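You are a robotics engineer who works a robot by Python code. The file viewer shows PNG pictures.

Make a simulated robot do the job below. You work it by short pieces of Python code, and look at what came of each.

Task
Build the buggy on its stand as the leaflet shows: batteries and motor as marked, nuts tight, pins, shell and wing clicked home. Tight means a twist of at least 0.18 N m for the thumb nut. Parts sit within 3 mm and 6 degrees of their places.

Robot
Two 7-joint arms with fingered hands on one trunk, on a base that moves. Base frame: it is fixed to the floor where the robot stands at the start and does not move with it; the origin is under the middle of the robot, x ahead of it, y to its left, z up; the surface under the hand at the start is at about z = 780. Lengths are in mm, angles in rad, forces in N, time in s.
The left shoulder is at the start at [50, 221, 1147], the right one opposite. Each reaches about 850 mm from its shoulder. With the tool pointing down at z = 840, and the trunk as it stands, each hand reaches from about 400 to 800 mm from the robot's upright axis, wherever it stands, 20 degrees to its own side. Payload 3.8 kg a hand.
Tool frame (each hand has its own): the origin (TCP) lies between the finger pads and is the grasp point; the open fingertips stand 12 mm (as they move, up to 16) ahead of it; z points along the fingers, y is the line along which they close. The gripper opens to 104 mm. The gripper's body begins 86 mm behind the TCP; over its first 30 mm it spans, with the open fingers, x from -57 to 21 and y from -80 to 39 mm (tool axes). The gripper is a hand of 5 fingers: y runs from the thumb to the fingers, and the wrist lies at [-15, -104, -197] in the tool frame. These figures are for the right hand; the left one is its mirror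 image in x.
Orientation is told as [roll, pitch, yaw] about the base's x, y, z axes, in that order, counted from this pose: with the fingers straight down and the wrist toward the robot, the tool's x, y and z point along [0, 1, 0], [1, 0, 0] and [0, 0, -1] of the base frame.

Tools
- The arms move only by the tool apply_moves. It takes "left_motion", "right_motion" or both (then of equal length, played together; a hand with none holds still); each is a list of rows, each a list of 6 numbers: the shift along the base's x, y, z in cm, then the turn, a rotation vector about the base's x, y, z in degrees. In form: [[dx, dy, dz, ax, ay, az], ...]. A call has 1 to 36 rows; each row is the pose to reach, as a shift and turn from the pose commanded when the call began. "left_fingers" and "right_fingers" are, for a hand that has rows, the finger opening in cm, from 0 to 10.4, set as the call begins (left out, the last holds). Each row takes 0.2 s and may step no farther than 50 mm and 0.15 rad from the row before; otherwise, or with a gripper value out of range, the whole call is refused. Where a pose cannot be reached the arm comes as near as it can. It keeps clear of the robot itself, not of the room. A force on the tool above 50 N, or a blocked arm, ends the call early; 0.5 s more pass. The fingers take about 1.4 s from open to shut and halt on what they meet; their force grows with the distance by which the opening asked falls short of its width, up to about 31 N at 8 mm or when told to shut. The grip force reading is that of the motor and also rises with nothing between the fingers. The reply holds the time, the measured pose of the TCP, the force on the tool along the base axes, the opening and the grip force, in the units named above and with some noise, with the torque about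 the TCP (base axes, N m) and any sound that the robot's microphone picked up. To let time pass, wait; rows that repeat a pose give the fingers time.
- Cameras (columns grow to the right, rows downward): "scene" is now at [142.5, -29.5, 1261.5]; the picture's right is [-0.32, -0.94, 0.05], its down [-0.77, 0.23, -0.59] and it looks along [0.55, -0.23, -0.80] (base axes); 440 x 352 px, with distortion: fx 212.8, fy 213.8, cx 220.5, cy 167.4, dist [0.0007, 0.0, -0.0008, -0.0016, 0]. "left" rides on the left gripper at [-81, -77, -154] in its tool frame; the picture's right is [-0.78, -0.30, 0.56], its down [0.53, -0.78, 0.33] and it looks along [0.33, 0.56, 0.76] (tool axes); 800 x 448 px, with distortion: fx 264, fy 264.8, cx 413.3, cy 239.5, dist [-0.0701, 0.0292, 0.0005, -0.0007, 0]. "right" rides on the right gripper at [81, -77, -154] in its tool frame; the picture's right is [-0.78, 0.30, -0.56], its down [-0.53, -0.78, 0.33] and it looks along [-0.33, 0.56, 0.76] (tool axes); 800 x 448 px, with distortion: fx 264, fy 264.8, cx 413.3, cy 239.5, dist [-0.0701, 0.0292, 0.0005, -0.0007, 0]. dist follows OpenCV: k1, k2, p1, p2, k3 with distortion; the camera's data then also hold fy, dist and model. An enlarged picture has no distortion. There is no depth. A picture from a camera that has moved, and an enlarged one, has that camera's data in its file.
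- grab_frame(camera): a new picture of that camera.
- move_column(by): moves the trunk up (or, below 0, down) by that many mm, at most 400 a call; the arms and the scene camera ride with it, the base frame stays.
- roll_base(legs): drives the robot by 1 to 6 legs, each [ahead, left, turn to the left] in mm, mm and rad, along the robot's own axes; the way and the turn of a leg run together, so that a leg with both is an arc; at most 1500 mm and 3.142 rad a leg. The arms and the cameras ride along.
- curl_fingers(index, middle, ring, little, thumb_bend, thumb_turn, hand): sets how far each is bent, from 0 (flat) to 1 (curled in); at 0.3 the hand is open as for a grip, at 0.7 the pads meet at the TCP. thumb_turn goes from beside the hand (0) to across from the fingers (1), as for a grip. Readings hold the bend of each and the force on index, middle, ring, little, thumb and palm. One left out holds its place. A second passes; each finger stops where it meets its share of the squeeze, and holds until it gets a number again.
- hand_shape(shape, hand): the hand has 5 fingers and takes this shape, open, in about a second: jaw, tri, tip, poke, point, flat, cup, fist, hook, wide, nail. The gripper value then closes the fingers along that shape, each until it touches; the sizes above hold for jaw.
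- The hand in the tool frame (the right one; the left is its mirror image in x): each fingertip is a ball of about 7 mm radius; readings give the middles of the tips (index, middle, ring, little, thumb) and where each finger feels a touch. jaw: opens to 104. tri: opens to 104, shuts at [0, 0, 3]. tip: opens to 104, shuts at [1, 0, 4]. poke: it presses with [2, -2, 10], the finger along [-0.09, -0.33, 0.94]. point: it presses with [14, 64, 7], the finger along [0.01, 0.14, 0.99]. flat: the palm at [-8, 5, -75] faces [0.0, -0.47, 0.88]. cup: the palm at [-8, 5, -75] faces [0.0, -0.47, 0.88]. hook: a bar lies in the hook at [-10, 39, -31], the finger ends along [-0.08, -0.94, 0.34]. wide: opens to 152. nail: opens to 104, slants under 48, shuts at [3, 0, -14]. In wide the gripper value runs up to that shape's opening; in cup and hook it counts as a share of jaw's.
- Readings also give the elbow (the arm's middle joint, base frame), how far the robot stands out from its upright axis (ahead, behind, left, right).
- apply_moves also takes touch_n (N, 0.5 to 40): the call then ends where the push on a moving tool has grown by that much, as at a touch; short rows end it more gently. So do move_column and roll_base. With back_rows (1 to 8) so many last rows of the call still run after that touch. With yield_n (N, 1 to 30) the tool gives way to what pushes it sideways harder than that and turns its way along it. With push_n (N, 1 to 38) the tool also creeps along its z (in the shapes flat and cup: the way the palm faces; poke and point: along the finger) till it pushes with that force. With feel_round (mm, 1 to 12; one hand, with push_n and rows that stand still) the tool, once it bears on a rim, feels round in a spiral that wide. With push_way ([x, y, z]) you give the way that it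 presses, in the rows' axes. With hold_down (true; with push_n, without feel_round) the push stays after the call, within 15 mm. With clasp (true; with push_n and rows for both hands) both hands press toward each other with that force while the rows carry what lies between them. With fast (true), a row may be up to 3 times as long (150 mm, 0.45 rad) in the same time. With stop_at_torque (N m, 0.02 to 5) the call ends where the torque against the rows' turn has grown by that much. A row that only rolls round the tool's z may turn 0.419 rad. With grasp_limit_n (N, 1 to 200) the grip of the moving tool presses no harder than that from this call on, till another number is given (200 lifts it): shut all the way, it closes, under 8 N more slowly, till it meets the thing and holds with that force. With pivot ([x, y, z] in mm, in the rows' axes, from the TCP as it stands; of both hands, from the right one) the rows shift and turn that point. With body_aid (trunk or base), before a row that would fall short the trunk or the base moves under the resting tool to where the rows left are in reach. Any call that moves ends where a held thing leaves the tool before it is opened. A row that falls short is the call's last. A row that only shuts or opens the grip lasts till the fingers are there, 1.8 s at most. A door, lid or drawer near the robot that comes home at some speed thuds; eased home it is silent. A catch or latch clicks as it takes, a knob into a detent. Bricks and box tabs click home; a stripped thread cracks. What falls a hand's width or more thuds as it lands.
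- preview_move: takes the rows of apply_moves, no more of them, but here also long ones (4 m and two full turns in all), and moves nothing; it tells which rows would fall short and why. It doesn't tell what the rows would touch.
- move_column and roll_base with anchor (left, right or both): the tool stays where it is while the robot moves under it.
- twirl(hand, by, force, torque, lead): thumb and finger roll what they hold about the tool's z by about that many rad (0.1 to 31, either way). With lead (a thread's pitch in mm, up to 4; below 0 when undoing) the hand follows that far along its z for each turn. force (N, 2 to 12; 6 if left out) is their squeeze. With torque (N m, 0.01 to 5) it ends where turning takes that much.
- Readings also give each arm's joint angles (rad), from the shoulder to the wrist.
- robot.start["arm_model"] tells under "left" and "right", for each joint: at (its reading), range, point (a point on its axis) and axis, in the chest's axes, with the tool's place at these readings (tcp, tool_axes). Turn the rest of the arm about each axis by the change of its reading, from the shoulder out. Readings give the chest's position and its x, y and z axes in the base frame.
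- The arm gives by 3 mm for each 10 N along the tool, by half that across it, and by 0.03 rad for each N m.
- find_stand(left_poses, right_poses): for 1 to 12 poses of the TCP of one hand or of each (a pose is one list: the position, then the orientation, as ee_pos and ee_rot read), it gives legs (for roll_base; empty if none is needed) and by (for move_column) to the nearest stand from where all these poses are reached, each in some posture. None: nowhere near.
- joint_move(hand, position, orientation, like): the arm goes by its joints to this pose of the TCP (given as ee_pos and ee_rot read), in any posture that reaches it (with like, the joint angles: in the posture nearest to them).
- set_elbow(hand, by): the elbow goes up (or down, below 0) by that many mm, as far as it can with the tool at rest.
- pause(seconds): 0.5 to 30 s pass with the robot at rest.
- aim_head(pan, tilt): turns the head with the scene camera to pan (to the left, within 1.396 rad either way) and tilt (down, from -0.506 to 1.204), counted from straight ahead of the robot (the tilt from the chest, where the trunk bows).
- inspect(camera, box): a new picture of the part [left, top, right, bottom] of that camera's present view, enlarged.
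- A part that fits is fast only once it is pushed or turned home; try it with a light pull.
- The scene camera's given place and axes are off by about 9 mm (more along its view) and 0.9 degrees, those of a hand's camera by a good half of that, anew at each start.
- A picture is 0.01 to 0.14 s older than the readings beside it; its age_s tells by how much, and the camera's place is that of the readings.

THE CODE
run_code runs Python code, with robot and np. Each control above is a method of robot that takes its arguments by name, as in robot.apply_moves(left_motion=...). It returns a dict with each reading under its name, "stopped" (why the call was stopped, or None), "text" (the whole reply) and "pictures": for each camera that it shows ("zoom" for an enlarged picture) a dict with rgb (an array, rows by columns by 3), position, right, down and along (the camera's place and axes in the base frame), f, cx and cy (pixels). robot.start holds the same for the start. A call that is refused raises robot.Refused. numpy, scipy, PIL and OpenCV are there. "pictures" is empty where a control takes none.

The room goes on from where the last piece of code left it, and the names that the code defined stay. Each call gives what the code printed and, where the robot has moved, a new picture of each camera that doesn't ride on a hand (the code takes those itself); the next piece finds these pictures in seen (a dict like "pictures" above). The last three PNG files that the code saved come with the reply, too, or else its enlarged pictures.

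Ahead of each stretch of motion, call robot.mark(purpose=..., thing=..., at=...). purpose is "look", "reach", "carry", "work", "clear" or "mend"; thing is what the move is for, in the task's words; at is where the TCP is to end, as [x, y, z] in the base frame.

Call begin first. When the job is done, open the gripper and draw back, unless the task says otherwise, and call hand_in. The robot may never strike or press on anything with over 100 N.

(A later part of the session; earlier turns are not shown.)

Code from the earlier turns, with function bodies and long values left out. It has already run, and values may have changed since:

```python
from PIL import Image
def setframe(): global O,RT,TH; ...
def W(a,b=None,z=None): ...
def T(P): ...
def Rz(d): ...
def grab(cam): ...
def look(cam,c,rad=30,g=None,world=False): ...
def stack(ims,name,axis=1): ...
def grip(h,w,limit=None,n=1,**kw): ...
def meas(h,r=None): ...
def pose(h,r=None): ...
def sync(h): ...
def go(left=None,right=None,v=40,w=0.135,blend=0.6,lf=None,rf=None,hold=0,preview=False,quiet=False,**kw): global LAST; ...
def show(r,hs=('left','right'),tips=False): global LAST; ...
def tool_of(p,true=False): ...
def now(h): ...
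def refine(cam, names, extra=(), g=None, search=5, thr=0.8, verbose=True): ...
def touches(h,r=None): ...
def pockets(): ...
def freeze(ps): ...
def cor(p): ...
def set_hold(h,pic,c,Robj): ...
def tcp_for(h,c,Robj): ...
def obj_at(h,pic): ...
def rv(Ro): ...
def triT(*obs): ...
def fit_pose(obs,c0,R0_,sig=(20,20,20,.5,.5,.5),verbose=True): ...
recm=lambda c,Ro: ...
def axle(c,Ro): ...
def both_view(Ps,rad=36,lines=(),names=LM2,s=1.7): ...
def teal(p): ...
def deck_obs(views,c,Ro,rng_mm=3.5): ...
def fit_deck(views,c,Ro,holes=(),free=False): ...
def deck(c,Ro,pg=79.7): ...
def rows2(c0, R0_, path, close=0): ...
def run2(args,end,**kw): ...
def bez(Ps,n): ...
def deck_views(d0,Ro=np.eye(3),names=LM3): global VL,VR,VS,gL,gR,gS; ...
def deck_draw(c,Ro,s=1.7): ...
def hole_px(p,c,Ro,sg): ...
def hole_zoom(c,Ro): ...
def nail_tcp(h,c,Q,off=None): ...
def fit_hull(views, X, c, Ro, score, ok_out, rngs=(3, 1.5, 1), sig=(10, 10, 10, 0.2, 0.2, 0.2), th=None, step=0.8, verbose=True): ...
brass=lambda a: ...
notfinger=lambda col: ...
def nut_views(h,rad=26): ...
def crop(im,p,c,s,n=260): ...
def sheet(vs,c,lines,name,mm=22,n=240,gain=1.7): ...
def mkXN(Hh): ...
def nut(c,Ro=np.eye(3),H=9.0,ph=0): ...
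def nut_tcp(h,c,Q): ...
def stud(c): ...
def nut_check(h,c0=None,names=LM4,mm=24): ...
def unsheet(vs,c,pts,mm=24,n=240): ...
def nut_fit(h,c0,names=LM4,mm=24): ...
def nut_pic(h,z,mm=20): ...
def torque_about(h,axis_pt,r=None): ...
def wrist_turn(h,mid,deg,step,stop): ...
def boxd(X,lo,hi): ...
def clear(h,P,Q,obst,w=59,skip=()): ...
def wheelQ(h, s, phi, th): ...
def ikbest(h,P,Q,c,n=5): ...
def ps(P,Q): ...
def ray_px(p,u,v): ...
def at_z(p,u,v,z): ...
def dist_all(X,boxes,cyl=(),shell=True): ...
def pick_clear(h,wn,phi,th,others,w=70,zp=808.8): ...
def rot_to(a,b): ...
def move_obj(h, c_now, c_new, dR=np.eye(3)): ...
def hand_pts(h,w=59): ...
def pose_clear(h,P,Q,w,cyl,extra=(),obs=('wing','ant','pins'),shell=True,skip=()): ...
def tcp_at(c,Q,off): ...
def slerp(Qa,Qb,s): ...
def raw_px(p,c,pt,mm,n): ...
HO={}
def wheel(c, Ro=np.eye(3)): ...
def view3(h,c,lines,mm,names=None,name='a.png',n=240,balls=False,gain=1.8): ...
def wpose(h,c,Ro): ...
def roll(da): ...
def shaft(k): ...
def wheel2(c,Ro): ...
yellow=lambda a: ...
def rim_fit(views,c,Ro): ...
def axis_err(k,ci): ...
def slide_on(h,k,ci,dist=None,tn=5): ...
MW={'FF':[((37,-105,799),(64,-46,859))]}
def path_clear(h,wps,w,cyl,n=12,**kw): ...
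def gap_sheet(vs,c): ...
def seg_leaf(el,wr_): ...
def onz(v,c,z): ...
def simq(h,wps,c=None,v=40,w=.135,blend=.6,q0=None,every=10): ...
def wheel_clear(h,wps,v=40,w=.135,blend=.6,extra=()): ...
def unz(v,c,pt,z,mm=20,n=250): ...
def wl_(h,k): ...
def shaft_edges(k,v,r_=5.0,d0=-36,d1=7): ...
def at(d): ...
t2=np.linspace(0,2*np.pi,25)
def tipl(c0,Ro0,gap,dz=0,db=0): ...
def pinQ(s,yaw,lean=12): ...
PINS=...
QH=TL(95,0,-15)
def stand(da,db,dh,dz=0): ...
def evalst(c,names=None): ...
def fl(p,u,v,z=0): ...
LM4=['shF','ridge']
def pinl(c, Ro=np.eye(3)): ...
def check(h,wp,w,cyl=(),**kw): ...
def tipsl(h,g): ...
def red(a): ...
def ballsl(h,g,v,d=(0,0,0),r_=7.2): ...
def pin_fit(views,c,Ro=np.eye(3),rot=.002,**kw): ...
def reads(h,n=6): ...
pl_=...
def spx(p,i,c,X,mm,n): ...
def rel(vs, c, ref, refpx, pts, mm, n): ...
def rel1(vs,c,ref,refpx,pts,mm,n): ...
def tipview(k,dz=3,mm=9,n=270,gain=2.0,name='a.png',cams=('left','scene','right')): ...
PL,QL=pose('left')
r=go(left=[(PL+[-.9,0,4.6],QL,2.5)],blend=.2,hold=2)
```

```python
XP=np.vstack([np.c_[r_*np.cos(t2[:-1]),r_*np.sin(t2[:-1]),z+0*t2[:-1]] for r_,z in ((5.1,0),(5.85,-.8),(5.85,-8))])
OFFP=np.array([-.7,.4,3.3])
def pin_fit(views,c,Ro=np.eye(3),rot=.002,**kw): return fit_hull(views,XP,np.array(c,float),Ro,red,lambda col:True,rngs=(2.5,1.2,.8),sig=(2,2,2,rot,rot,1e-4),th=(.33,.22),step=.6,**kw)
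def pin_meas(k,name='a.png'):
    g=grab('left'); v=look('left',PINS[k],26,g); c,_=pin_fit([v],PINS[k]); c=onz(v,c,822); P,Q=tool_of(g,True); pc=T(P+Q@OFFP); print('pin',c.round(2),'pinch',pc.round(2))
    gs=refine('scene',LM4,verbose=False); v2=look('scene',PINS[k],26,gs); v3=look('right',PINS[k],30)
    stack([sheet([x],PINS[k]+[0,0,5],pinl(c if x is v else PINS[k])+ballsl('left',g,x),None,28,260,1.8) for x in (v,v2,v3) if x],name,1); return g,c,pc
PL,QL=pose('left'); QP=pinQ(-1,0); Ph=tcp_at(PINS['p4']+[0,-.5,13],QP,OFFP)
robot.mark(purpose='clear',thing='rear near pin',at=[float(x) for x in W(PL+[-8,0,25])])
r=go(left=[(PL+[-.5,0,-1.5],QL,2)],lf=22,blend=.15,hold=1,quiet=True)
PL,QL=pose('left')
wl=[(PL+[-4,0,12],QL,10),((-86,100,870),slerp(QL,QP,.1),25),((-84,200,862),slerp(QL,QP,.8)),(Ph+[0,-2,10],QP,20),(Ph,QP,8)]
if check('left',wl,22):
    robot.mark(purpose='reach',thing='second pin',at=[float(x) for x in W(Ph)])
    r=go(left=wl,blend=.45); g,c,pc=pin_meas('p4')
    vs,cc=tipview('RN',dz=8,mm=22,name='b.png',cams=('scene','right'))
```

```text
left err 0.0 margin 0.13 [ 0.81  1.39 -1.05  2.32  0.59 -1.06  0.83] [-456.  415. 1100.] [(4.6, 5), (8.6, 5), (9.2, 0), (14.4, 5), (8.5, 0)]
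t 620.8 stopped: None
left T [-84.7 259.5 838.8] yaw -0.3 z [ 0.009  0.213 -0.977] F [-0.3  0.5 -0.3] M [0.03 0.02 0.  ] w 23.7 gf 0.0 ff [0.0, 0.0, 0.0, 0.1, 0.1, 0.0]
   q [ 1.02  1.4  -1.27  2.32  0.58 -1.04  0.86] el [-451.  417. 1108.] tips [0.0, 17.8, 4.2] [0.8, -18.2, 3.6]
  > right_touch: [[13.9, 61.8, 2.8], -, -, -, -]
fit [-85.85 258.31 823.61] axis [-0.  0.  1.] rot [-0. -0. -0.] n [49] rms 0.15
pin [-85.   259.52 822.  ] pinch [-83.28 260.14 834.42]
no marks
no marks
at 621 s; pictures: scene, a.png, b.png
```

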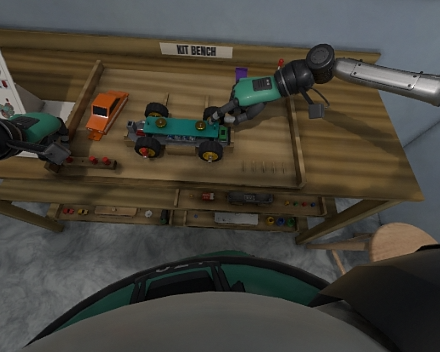

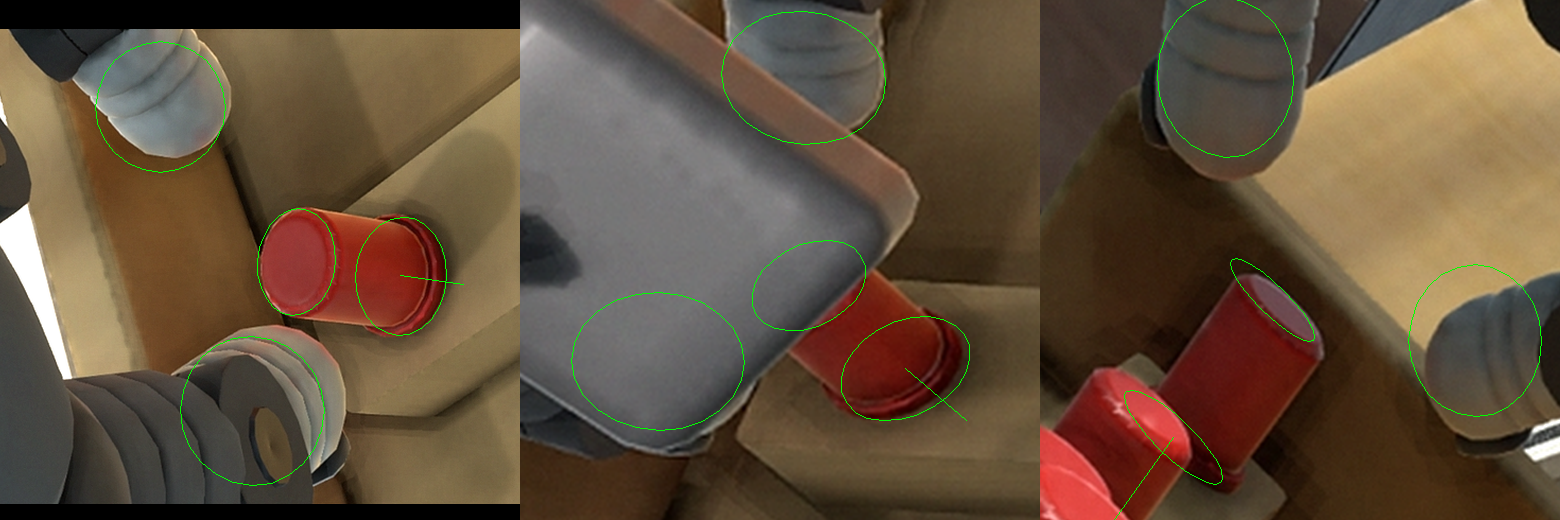

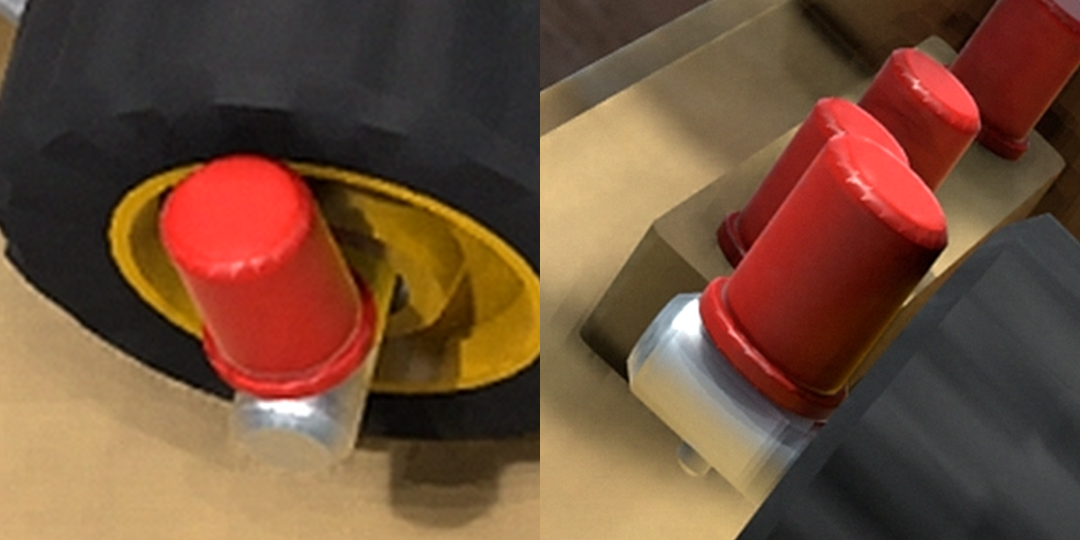

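```python
OFFP=np.array([-.7,1.0,3.8])
def pin_down(k,g,c,s):
    P,Q=tool_of(g,True); pc=T(P+Q@OFFP); xl=(RT.T@Q)[:,0].copy(); xl[2]=0; xl/=np.linalg.norm(xl)
    d=c+[0,0,-5.8]+xl*.5*s-pc; PL,QL=pose('left'); print('shift',d.round(2))
    r=go(left=[(PL+d*[1,1,.25],QL,4),(PL+d,QL,5)],touch_n=3,blend=.3)
    return r
r=pin_down('p4',g,c,-1)
g,c,pc=pin_meas('p4')
```

```text
shift [ -2.32  -1.22 -17.74]
t 622.3 stopped: None
left T [-86.2 259.6 819.2] yaw -0.3 z [ 0.009  0.213 -0.977] F [ 0.1 -0.1  0.2] M [ 0.01 -0.01  0.01] w 23.7 gf 0.1 ff [0.1, 0.0, 0.0, 0.0, 0.0, 0.0]
   q [ 1.07  1.39 -1.38  2.3   0.52 -1.01  0.91] el [-448.  419. 1101.] tips [0.0, 17.8, 4.2] [0.8, -18.2, 3.6]
  > right_touch: [[13.4, 61.5, 3.7], -, -, -, -]
fit [-86.88 256.48 826.87] axis [ 0. -0.  1.] rot [ 0.  0. -0.] n [52] rms 0.18
pin [-83.87 260.65 822.  ] pinch [-84.96 258.6  818.18]
no marks
at 622 s; pictures: scene, a.png
```

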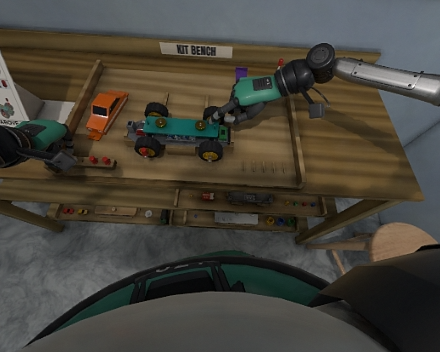

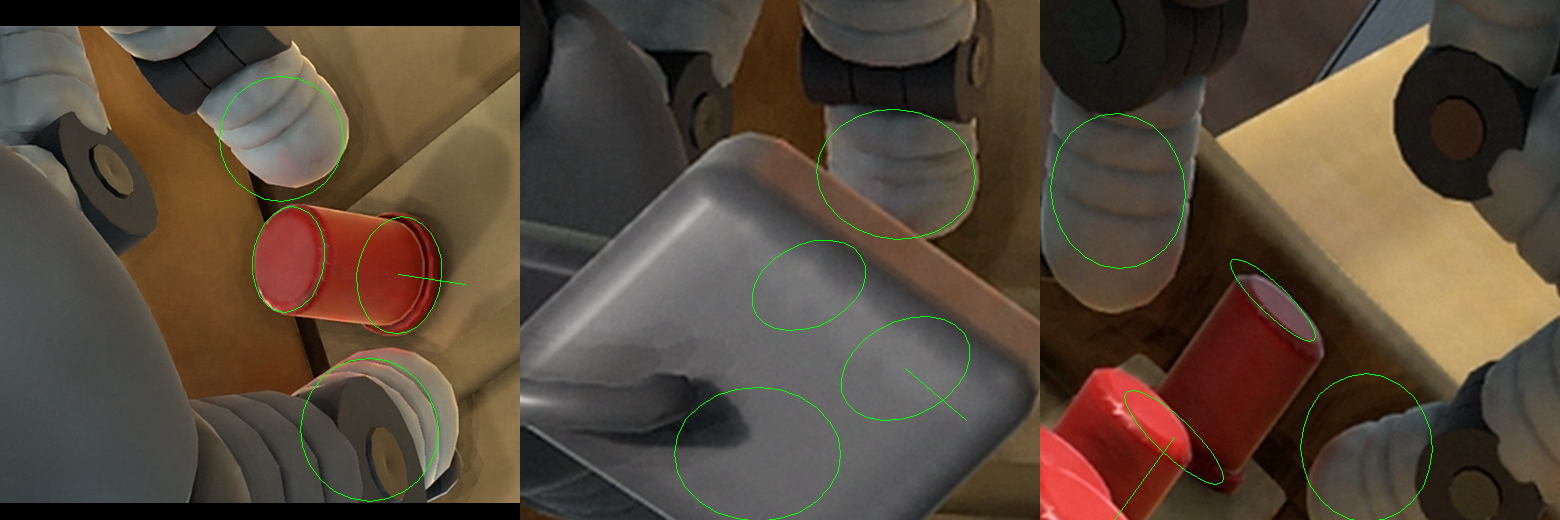

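```python
r=grip('left',0,limit=26,n=2); print(touches('left'))
g=grab('left'); P,Q=tool_of(g,True); pc=T(P+Q@OFFP); set_hold('left',g,pc+[0,.5,6.3],Rz(90))
gs=refine('scene',LM4); v=look('scene',HO['FN']+[6,0,-3],26,gs); vR=look('right',HO['FN'],26)
stack([sheet([x],HO['FN'],shaft('FN'),None,20,250,2.2) for x in (v,vR)]+[sheet([look('left',pc,26,g)],pc,pinl(*obj_at('left',g)),None,20,250,1.8)],'a.png',1)
```

```text
t 624.0 stopped: None
left T [-84.8 259.  819. ] yaw -0.3 z [ 0.01   0.213 -0.977] F [2.2 0.7 0.9] M [-0.03 -0.12 -0.01] w 6.4 gf 14.3 ff [11.5, 0.1, 0.0, 0.0, 9.4, 0.0]
   q [ 1.07  1.39 -1.38  2.3   0.52 -1.01  0.91] el [-448.  419. 1101.] tips [-7.8, 8.3, 4.0] [2.5, -10.4, 2.1]
  > left_touch: [[-5.4, 4.9, 4.3], -, -, -, [-0.5, -5.2, 2.0]]
  > right_touch: [[14.8, 62.2, 3.5], -, -, -, -]
[[-5.4, 4.9, 4.3], None, None, None, [-0.5, -5.2, 2.0]]
in hand [ 1.12  1.05 -2.25]
no marks
at 624 s; pictures: scene, a.png
```

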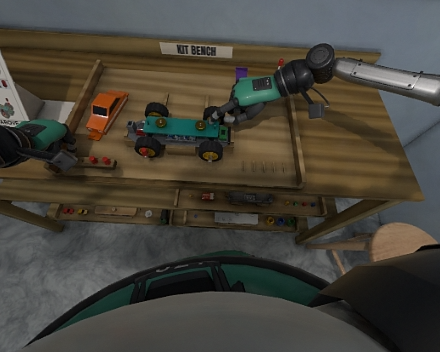

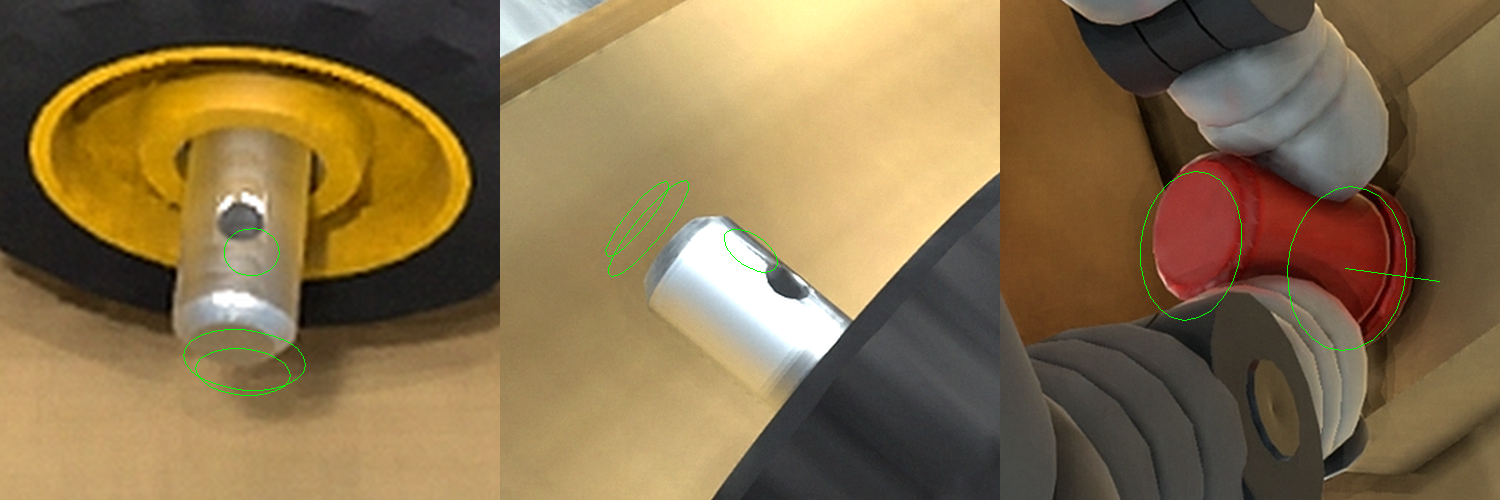

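```python
robot.mark(purpose='mend',thing='second pin (straighten the pinch)',at=[float(x) for x in W(pose('left')[0])])
r=grip('left',0,limit=6,n=3); print(touches('left'))
g=grab('left'); sheet([look('left',pc,26,g)],pc,pinl(*obj_at('left',g)),'a.png',20,250,1.8);
```

```text
t 625.1 stopped: None
left T [-85.2 258.9 818.8] yaw -0.3 z [ 0.009  0.213 -0.977] F [0.4 0.8 0.5] M [-0.03  0.04  0.01] w 7.4 gf 2.6 ff [3.2, 0.0, 0.0, 0.1, 3.3, 0.1]
   q [ 1.07  1.39 -1.38  2.3   0.52 -1.01  0.91] el [-447.  416. 1106.] tips [-1.2, 9.6, 4.1] [-2.4, -12.5, 3.2]
  > left_touch: [[-0.3, 5.2, 5.0], -, -, -, [0.4, -6.5, 3.2]]
  > right_touch: [[14.7, 60.5, 3.9], -, -, -, -]
[[-0.3, 5.2, 5.0], None, None, None, [0.4, -6.5, 3.2]]
at 625 s; pictures: scene, a.png
```

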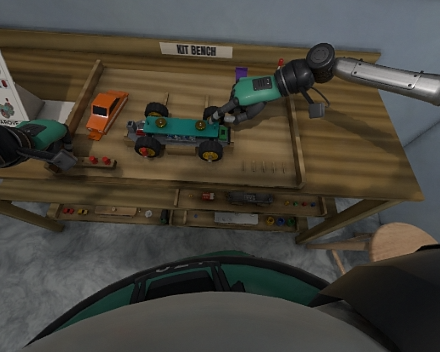

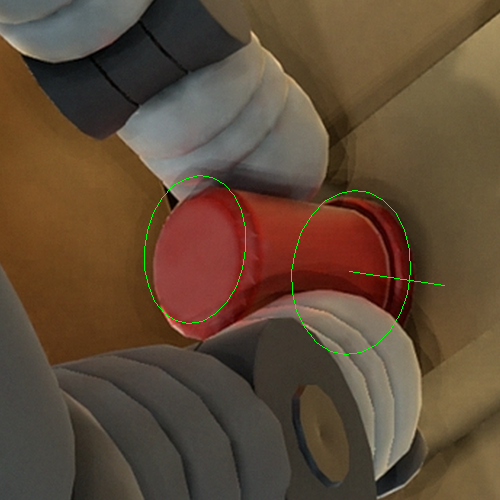

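```python
n_=unz(v,HO['FN'],(241,216),833.6); print(n_); d=n_-HO['FN']; HO['FN']=n_; HO['FF']=HO['FF']+[d[0],0,0]
MW['pRN']=[((-78.5,68,833),(-64,83,852))]; MW['FN']=[((-65,-103,799),(-39,-45,859))]
P,Q=tool_of(g,True); pc=T(P+Q@np.array([-1,-.5,3.8])); set_hold('left',g,pc+[0,.5,6.3],Rz(90))
PL,QL=pose('left'); Pe,Qe=tcp_for('left',HO['FN']+[-2.5,0,36],np.eye(3)); print(Pe)
wl=[(PL+[0,0,14],QL,7),(PL+[0,-3,40],QL,20),((-84,185,872),slerp(QL,Qe,.45)),((-96,80,880),Qe),((-90,-40,874),Qe),(Pe+[-2,1,2],Qe,15),(Pe,Qe,5)]
if check('left',wl,11):
    robot.mark(purpose='carry',thing='second pin to the front near axle end',at=[float(x) for x in W(Pe)])
    r=go(left=wl,blend=.45,grasp_limit_n=9); print(touches('left'),r['left_fingertips'])
    g,vs=view3('left',HO['FN']+[-2,0,17],pl_('FN'),26,name='a.png',n=280)
```

```text
[-73.24956582 -73.48650842 833.6       ]
in hand [ 0.82 -0.47 -2.25]
[-76.08131157 -73.96380574 867.22859743]
left err 0.0 margin 0.14 [ 1.13  0.59 -1.28  2.07  1.26 -1.07 -0.54] [-266.  314. 1018.] [(-4.2, 0), (1.0, 0), (23.0, 1), (17.6, 1), (20.1, 6), (6.8, 5), (4.1, 5)]
t 630.1 stopped: None
left T [-73.3 -72.7 865.8] yaw -90.3 z [ 0.216 -0.009 -0.976] F [-1.4  0.3 -0.1] M [ 0.01 -0.02 -0.02] w 7.9 gf 3.8 ff [3.7, 0.0, 0.0, 0.0, 3.6, 0.1]
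   q [ 1.29  0.62 -1.43  2.06  1.32 -0.96 -0.51] el [-254.  322. 1050.] tips [-1.3, 9.8, 4.6] [-1.3, -12.6, 3.0]
  > left_touch: [[-0.2, 5.5, 4.0], -, -, -, [0.6, -7.2, 2.8]]
  > right_touch: [[14.2, 62.2, 3.4], -, -, -, -]
[[-0.2, 5.5, 4.0], None, None, None, [0.6, -7.2, 2.8]] [[-1.3, 9.8, 4.6], [8.8, -2.8, -55.8], [25.2, -4.2, -63.0], [36.0, -6.9, -69.4], [-1.3, -12.6, 3.0]]
no marks
no marks
scene marks ['shF'] corr [0.13 0.   0.08] [-0.   0.4  0. ] res 0.01  
left pinch centre [-75.5 -72.2 862.9]
pin top [-74.8 -73.1 869.3] [-0.004  0.002  1.   ]
at 630 s; pictures: scene, a.png
```

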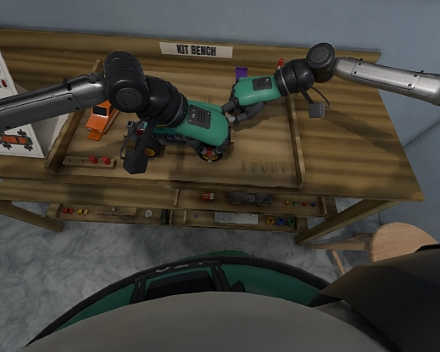

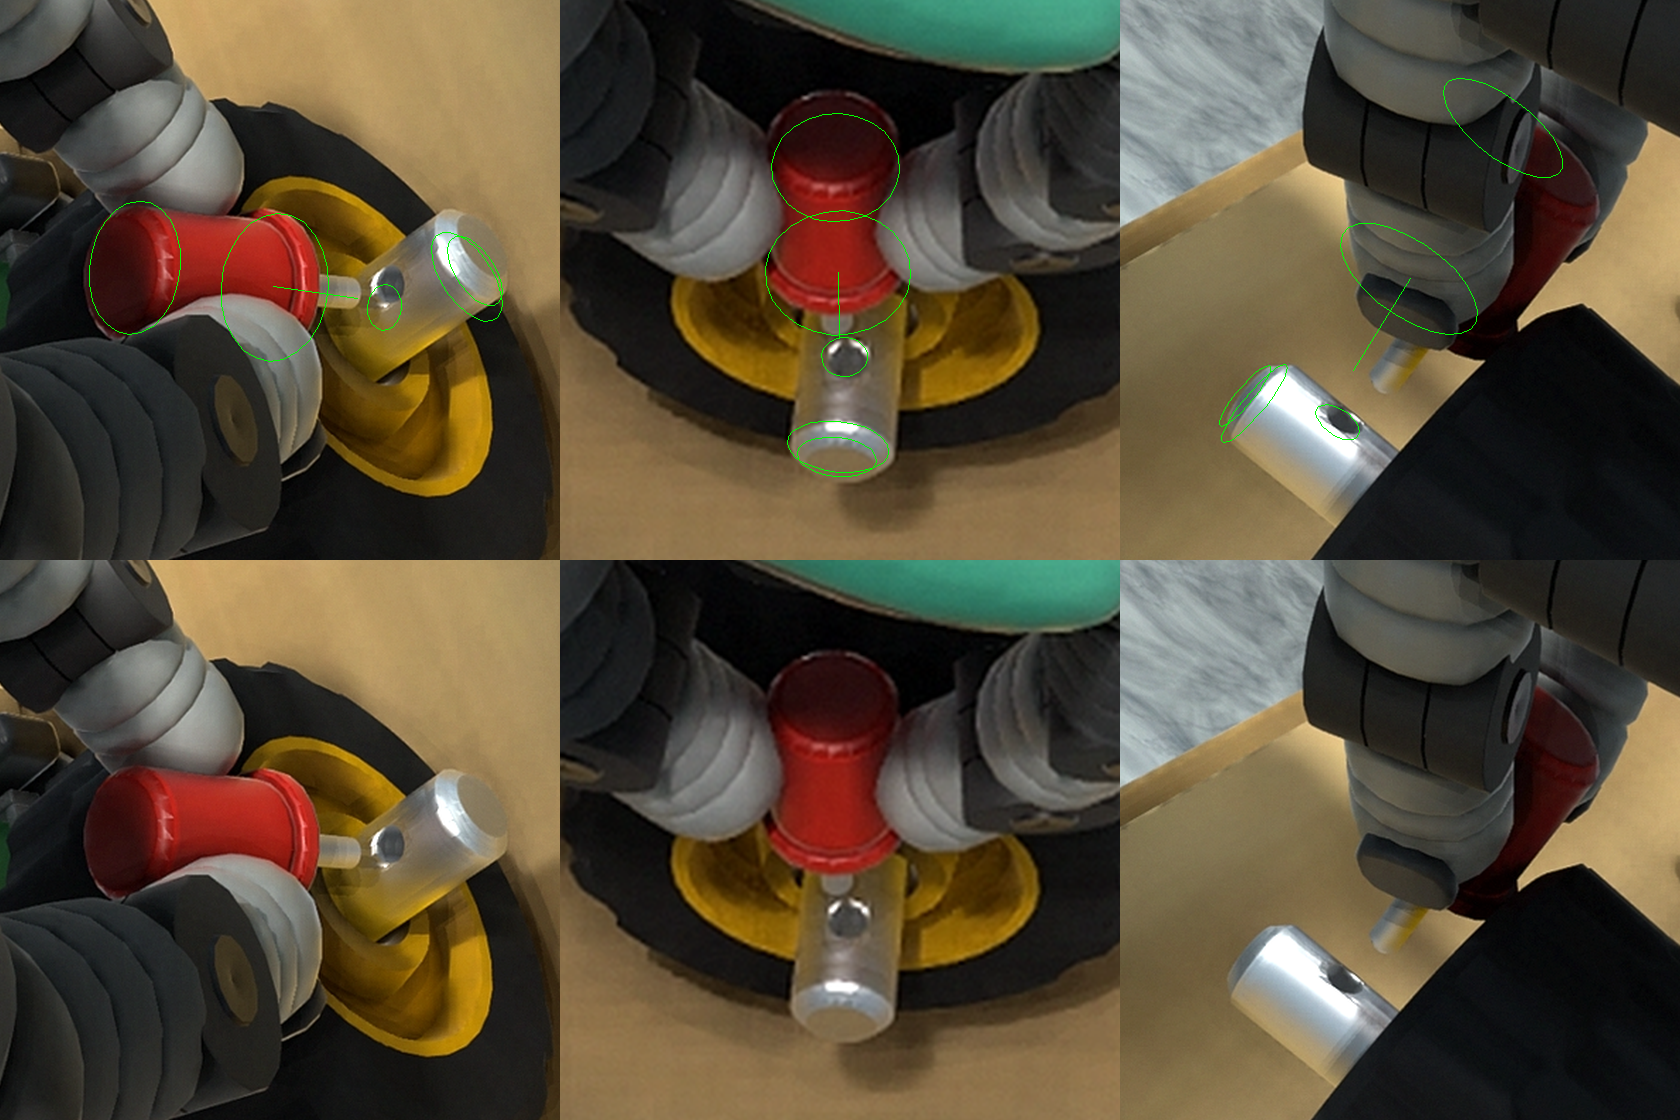

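```python
cc=HO['FN']+[-2,0,17]; hp=[(387,287),(848,358),(1345,419)]
top=rel(vs,cc,HO['FN'],hp,[(131,272),(833,143),None],26,280)
vs2,c2=tipview('FN')
```

```text
[-71.54 -72.37 867.81] res px [[-3.3, 2.4], [0.9, 3.8]]
at 630 s; pictures: a.png
```

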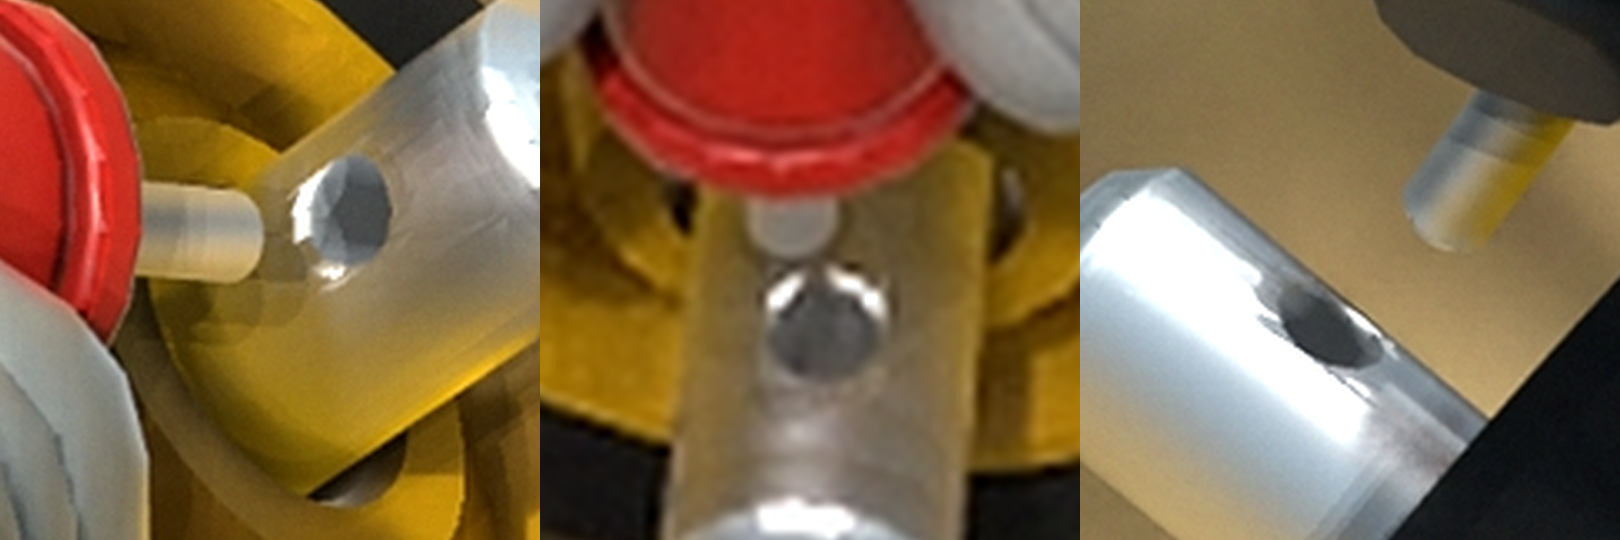

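```python
tip=rel(vs2,c2,HO['FN'],[(343,212),(826,328),(1333,327)],[(233,236),(793,220),(1449,222)],9,270); e=tip-HO['FN']; print(e,top-tip)
PL,QL=pose('left'); d=-e*[1,1,0]
r=go(left=[(PL+d+[0,0,-(e[2]-2.2)],QL,1.2),(PL+d+[0,0,-e[2]-2],QL,1.5),(PL+d+[0,0,-e[2]-7],QL,2)],touch_n=3,blend=.2); print(touches('left'),pose('left')[0]-PL,r['left_fingertips'])
vs,cc=tipview('FN',dz=8,mm=16)
```

```text
[-72.35 -72.4  839.02] res px [[-3.1, 4.7], [0.8, -0.8], [-6.2, -1.2]]
[0.90256734 1.09025432 5.41821215] [ 0.80436723  0.03013678 28.78912509]
t 632.6 stopped: None
left T [-75.4 -75.2 855.2] yaw -90.3 z [ 0.22  -0.009 -0.975] F [-1.1 -0.4  2.7] M [-0.01 -0.   -0.02] w 8.3 gf 8.0 ff [5.4, 0.0, 0.1, 0.1, 5.3, 0.1]
   q [ 1.27  0.62 -1.44  2.05  1.29 -0.94 -0.51] el [-255.  325. 1046.] tips [-1.3, 9.8, 4.6] [0.5, -11.2, 3.2]
  > left_touch: [[-0.1, 5.0, 3.8], -, -, -, [1.1, -5.5, 3.5]]
  > right_touch: [[14.1, 62.1, 3.3], -, -, -, -]
[[-0.1, 5.0, 3.8], None, None, None, [1.1, -5.5, 3.5]] [ -0.90256734  -1.09025432 -12.41821215] [[-1.3, 9.8, 4.6], [8.0, -2.1, -55.7], [25.2, -4.2, -63.0], [37.4, -6.9, -68.7], [0.5, -11.2, 3.2]]
at 633 s; pictures: scene, a.png
```

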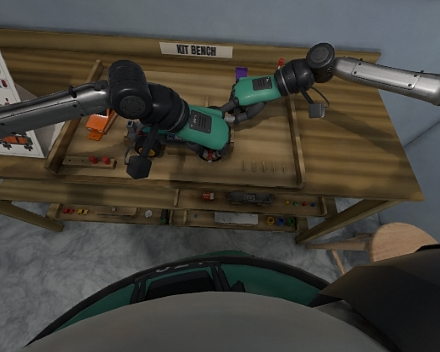

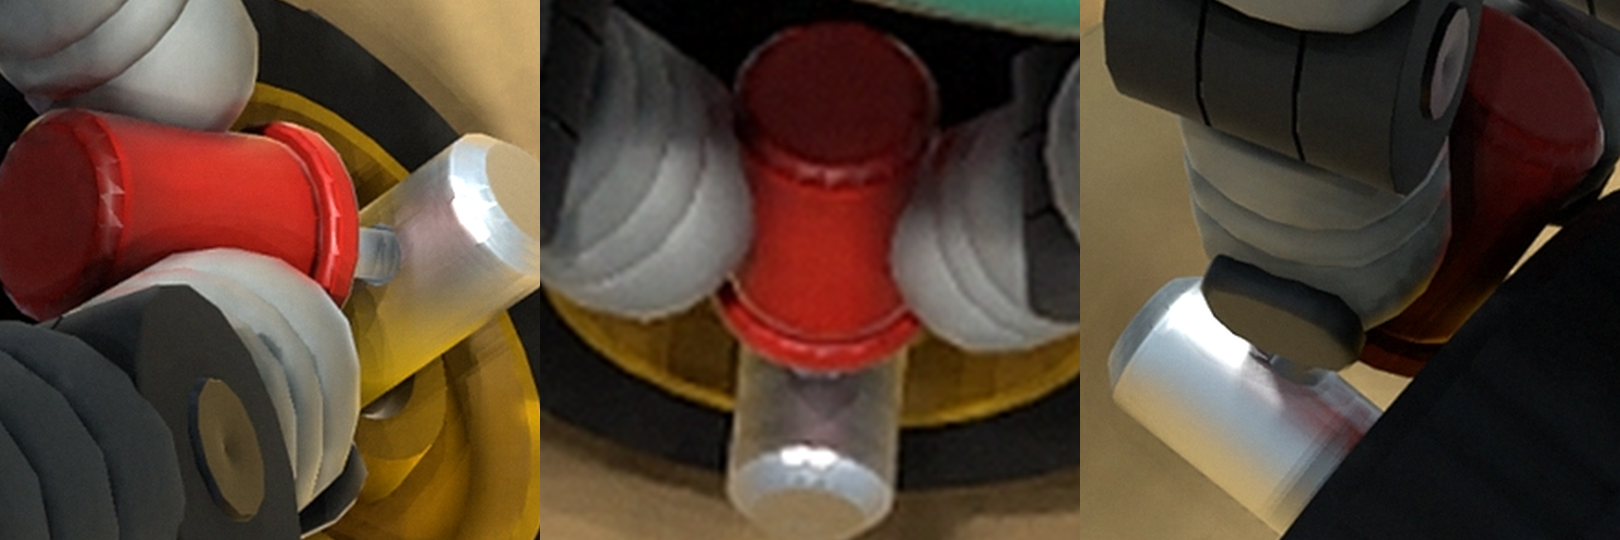

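```python
PL,QL=pose('left')
robot.mark(purpose='work',thing='press the front near pin home',at=[float(x) for x in W(PL-[0,0,8])])
r=go(left=[(PL+[-.3,0,-13],QL,1.6)],touch_n=15,blend=.2,grasp_limit_n=22); print(touches('left'),pose('left')[0]-PL,r['left_fingertips']); print(r['right_ft_force'])
vs,cc=tipview('FN',dz=6,mm=18)
```

```text
t 634.8 stopped: None
left T [-76.4 -73.6 845.7] yaw -90.3 z [ 0.219 -0.013 -0.976] F [-2.2  1.  11.5] M [0.04 0.03 0.01] w 6.5 gf 21.9 ff [21.1, 0.0, 0.1, 0.0, 22.1, 0.1]
   q [ 1.25  0.62 -1.45  2.05  1.28 -0.92 -0.52] el [-257.  323. 1040.] tips [-1.8, 7.7, 5.1] [0.3, -10.2, 2.2]
  > left_touch: [[0.0, 5.1, 4.3], -, -, -, [1.0, -5.3, 2.2]]
  > right_touch: [[13.9, 60.3, 3.2], -, -, -, -]
  > heard: snap
[[0.0, 5.1, 4.3], None, None, None, [1.0, -5.3, 2.2]] [ -0.3  -0.  -13. ] [[-1.8, 7.7, 5.1], [8.3, -2.0, -59.6], [24.9, -4.6, -65.0], [37.2, -6.4, -71.1], [0.3, -10.2, 2.2]]
[0.6, -1.0, 19.1]
at 635 s; pictures: scene, a.png
```

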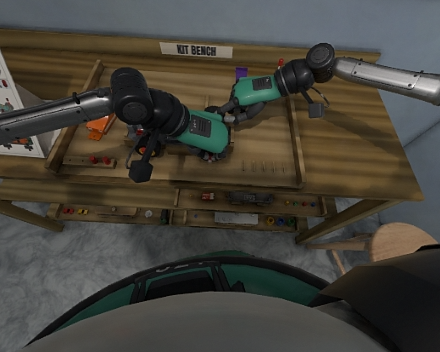

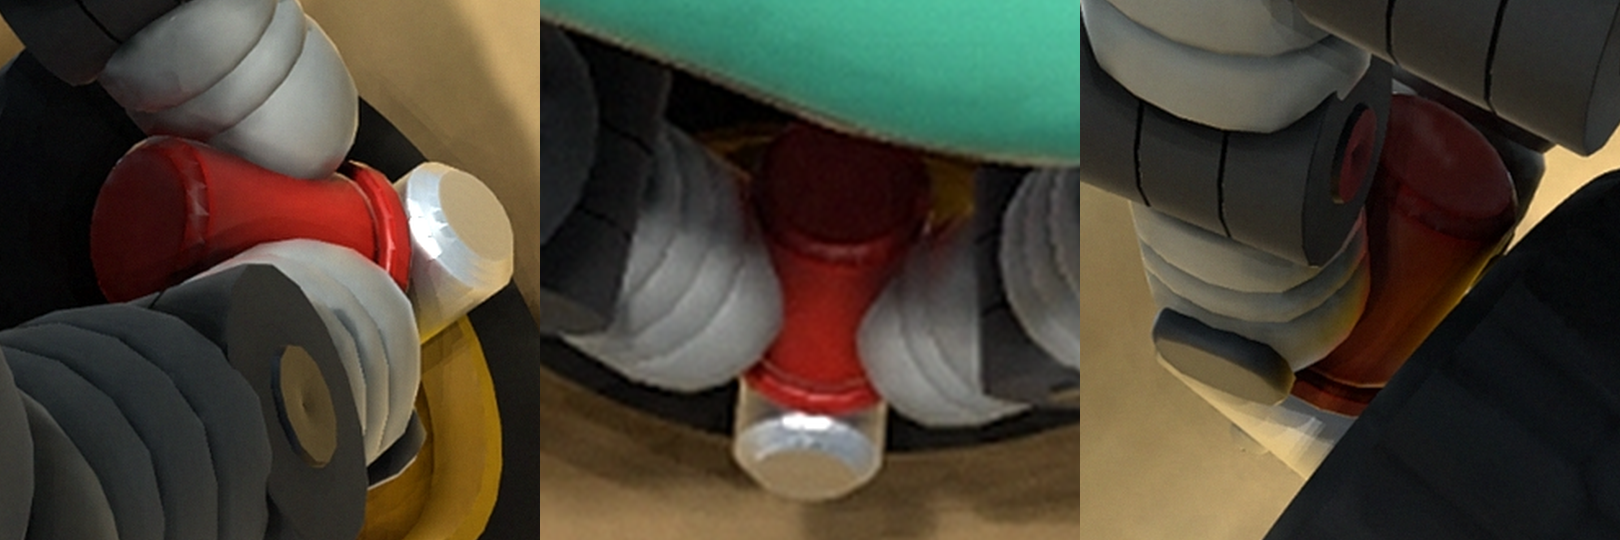

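```python
PL,QL=pose('left')
r=go(left=[(PL+[-.5,0,9],QL,3)],blend=.2,hold=2); print(touches('left'))
gR=grab('right'); print(T(gR['position']))
ims=[sheet([look('right',HO[k]+[0,0,5],45,gR)],HO[k]+[0,0,5],shaft(k),None,40,260,2.0) for k in ('FN','RF','FF')]
stack(ims,'a.png',1)
```

```text
t 636.1 stopped: None
left T [-76.6 -73.6 850.2] yaw -90.3 z [ 0.219 -0.008 -0.976] F [ 0.1 -0.6 -3.1] M [0.02 0.02 0.02] w 6.0 gf 21.6 ff [17.9, 0.0, 0.1, 0.0, 15.1, 0.0]
   q [ 1.25  0.62 -1.44  2.05  1.29 -0.94 -0.52] el [-257.  319. 1041.] tips [-1.3, 9.3, 4.2] [-4.3, -10.1, 2.4]
  > left_touch: [[-0.5, 4.4, 3.3], -, -, -, [-1.8, -6.5, 2.7]]
  > right_touch: [[13.9, 62.4, 3.1], -, -, -, -]
[[-0.5, 4.4, 3.3], None, None, None, [-1.8, -6.5, 2.7]]
[ -39.08928239 -253.59520486  959.2       ]
at 636 s; pictures: scene, a.png
```

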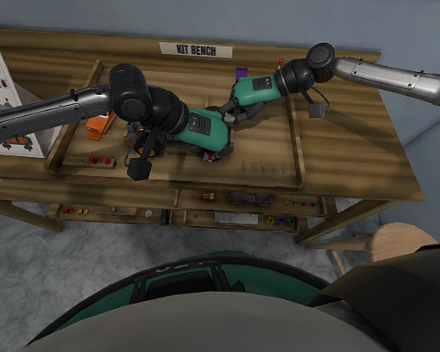

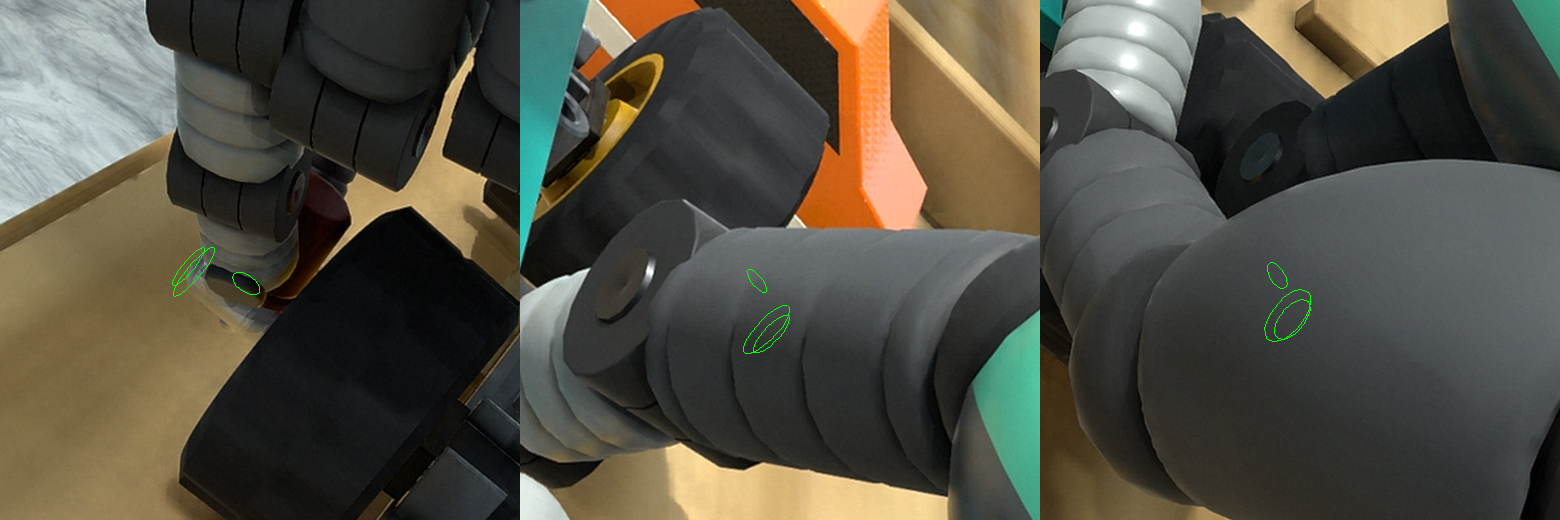

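```python
print(np.array([T(grab('left')['position']) for k in range(4)]).round(2))
PL,QL=pose('left'); QP=pinQ(1,-20); Ph=tcp_at(PINS['p2']+[0,0,13],QP,OFFP)
robot.mark(purpose='clear',thing='front near pin',at=[float(x) for x in W(PL+[-8,0,25])])
r=go(left=[(PL+[-.2,0,-1.5],QL,2)],lf=22,blend=.15,hold=1,quiet=True)
MW['pFN']=[((-80.5,-81,833),(-66,-66,852))]
PL,QL=pose('left'); PR,QR=pose('right'); print(PR,meas('right')[0])
Pt=tcp_at(np.array([-14,-70.3,850.7+7+3]),QH,[14,63.5,-.3]); print(Pt)
wl=[(PL+[-4,0,12],QL,10),((-84,-45,878),slerp(QL,QP,.05),25),((-84,90,880),slerp(QL,QP,.5)),(Ph+[0,-8,16],QP,25),(Ph,QP,8)]
wr=[(np.array([*PR[:2],Pt[2]+16]),QH,6),(Pt+[0,0,16],QH,8),(Pt,QH,4)]
if check('left',wl,22):
    robot.mark(purpose='reach',thing='third pin',at=[float(x) for x in W(Ph)])
    r=go(left=wl,right=wr,blend=.45); g,c,pc=pin_meas('p2')
    gR=grab('right'); cc=np.array([-14,-70.3,851.]); P,Q=tool_of(gR,True); print('tip',T(P+Q@np.array(r['right_fingertips'][0])))
    ring=[W(cc+np.c_[7*np.cos(t2),7*np.sin(t2),0*t2])]
    stack([sheet([v],cc+[0,0,5],ring,None,36,250,1.8) for v in (look('right',cc,40,gR),look('scene',cc,40))],'b.png',1)
```

```text
[[-188.09    5.07  981.4 ]
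 [-188.09    5.07  981.4 ]
 [-188.09    5.07  981.4 ]
 [-188.09    5.07  981.4 ]]
[  34.41799111 -129.70662289  835.9       ] [  32.23629215 -127.58761613  837.5       ]
[   5.48111544 -130.14663739  844.35355899]
left err 0.0 margin 0.28 [ 0.83  1.41 -1.04  2.15  1.4  -0.69  0.15] [-458.  416. 1106.] [(1.4, 5), (3.4, 5), (12.4, 1), (5.9, 1), (7.8, 0)]
t 642.5 stopped: None
left T [-84.2 202.4 838.9] yaw -20.1 z [-0.068 -0.193 -0.979] F [ 0.3  0.5 -0.1] M [ 0.01  0.01 -0.01] w 20.9 gf 0.1 ff [0.1, 0.0, 0.0, 0.0, 0.0, 0.0]
   q [ 1.06  1.42 -1.27  2.14  1.41 -0.66  0.16] el [-454.  422. 1111.] tips [0.0, 18.1, 4.3] [0.0, -18.8, 2.5]
right T [  -1.  -130.9  834.6] yaw 96.2 z [ 0.002  0.218 -0.976] F [-7.   0.9  1.2] M [ 0.06 -0.11  0.44] w 0.0 gf 0.0 ff [7.7, 0.0, 0.1, 0.0, 0.0, 0.0]
   q [ 1.23  1.19 -1.45  1.95  2.03 -0.73 -1.09] el [-168. -525. 1088.] tips [20.5, 66.0, -1.6] [18.0, 31.1, -26.7]
  > right_touch: [[16.5, 65.1, -2.7], -, -, -, -]
fit [-85.35 198.21 823.55] axis [ 0. -0.  1.] rot [ 0.  0. -0.] n [40] rms 0.14
pin [-84.6  198.33 822.  ] pinch [-82.59 200.18 835.36]
no marks
tip [-27.21642417 -68.38263148 849.71622249]
at 643 s; pictures: scene, a.png, b.png
```

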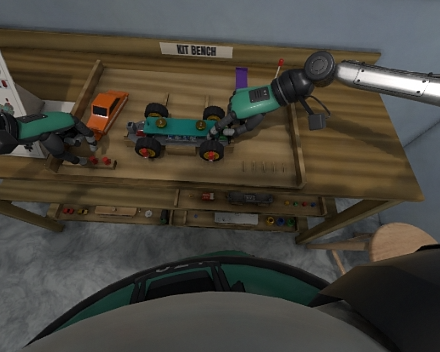

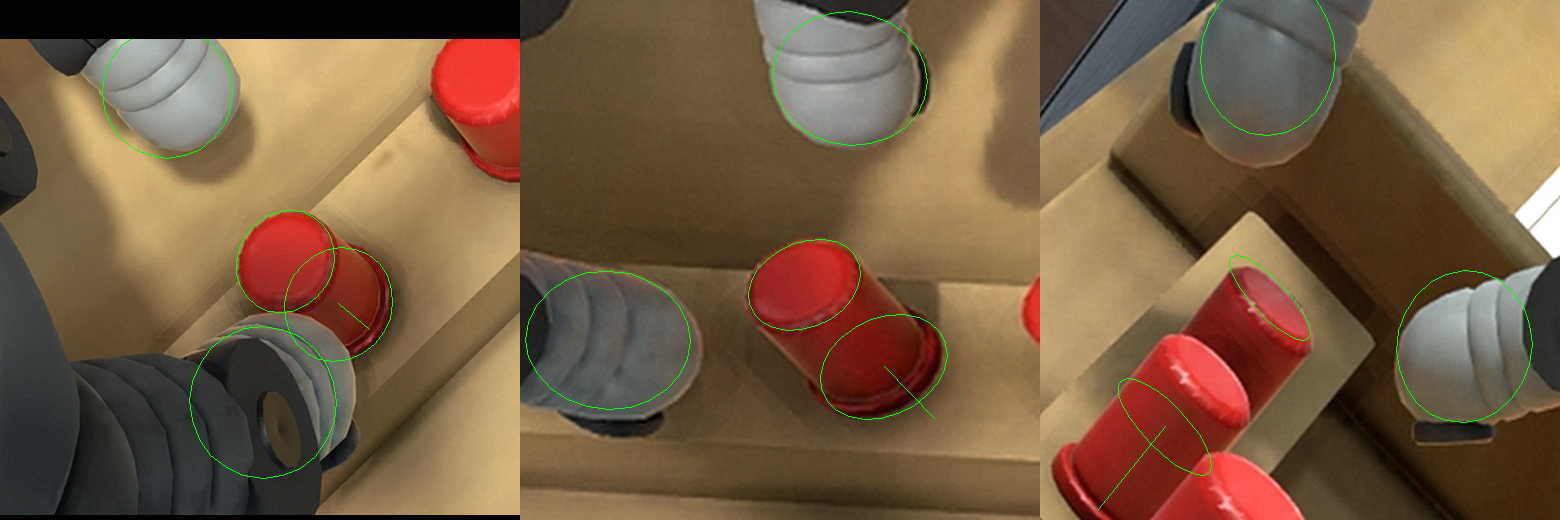

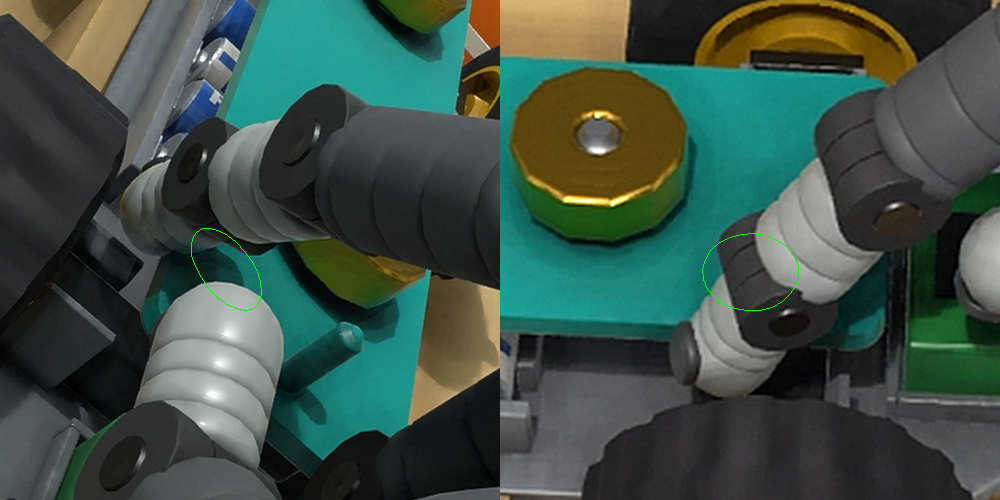

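```python
sync('right'); PR,QR=pose('right')
robot.mark(purpose='mend',thing='steadying finger back onto the deck',at=[float(x) for x in W(PR+[6,0,14])])
r=go(right=[(PR+[-7,0,1.5],QR,4),(PR+[-7,0,16],QR,7),(PR+[6,0,15],QR,7)],blend=.3)
gR=grab('right'); cc=np.array([-14,-70.3,851.]); P,Q=tool_of(gR,True); print('tip',T(P+Q@np.array(r['right_fingertips'][0])))
gs=refine('scene',LM4)
stack([sheet([v],cc+[0,0,5],ring,None,36,250,1.8) for v in (look('right',cc,40,gR),look('scene',cc,40,gs))],'b.png',1)
vB=look('scene',(0,0,835),140,gs); Image.fromarray(np.clip(vB['rgb']*1.8,0,255).astype(np.uint8)).resize((1320,1056),Image.BICUBIC).save('a.png')
```

```text
t 644.4 stopped: None
right T [   7.3 -130.8  848.3] yaw 96.1 z [ 0.002  0.217 -0.976] F [-3.7 -3.1 -0.2] M [ 0.03 -0.    0.31] w 96.0 gf 0.0 ff [5.2, 0.0, 0.0, 0.0, 0.1, 0.1]
   q [ 1.24  1.19 -1.42  1.94  2.04 -0.76 -1.07] el [-166. -526. 1095.] tips [14.2, 54.5, 2.6] [18.0, 31.1, -26.7]
  > right_touch: [[12.3, 60.2, 5.0], -, -, -, -]
tip [-12.18150612 -78.90785038 856.15143179]
no marks
at 645 s; pictures: scene, b.png, a.png
```

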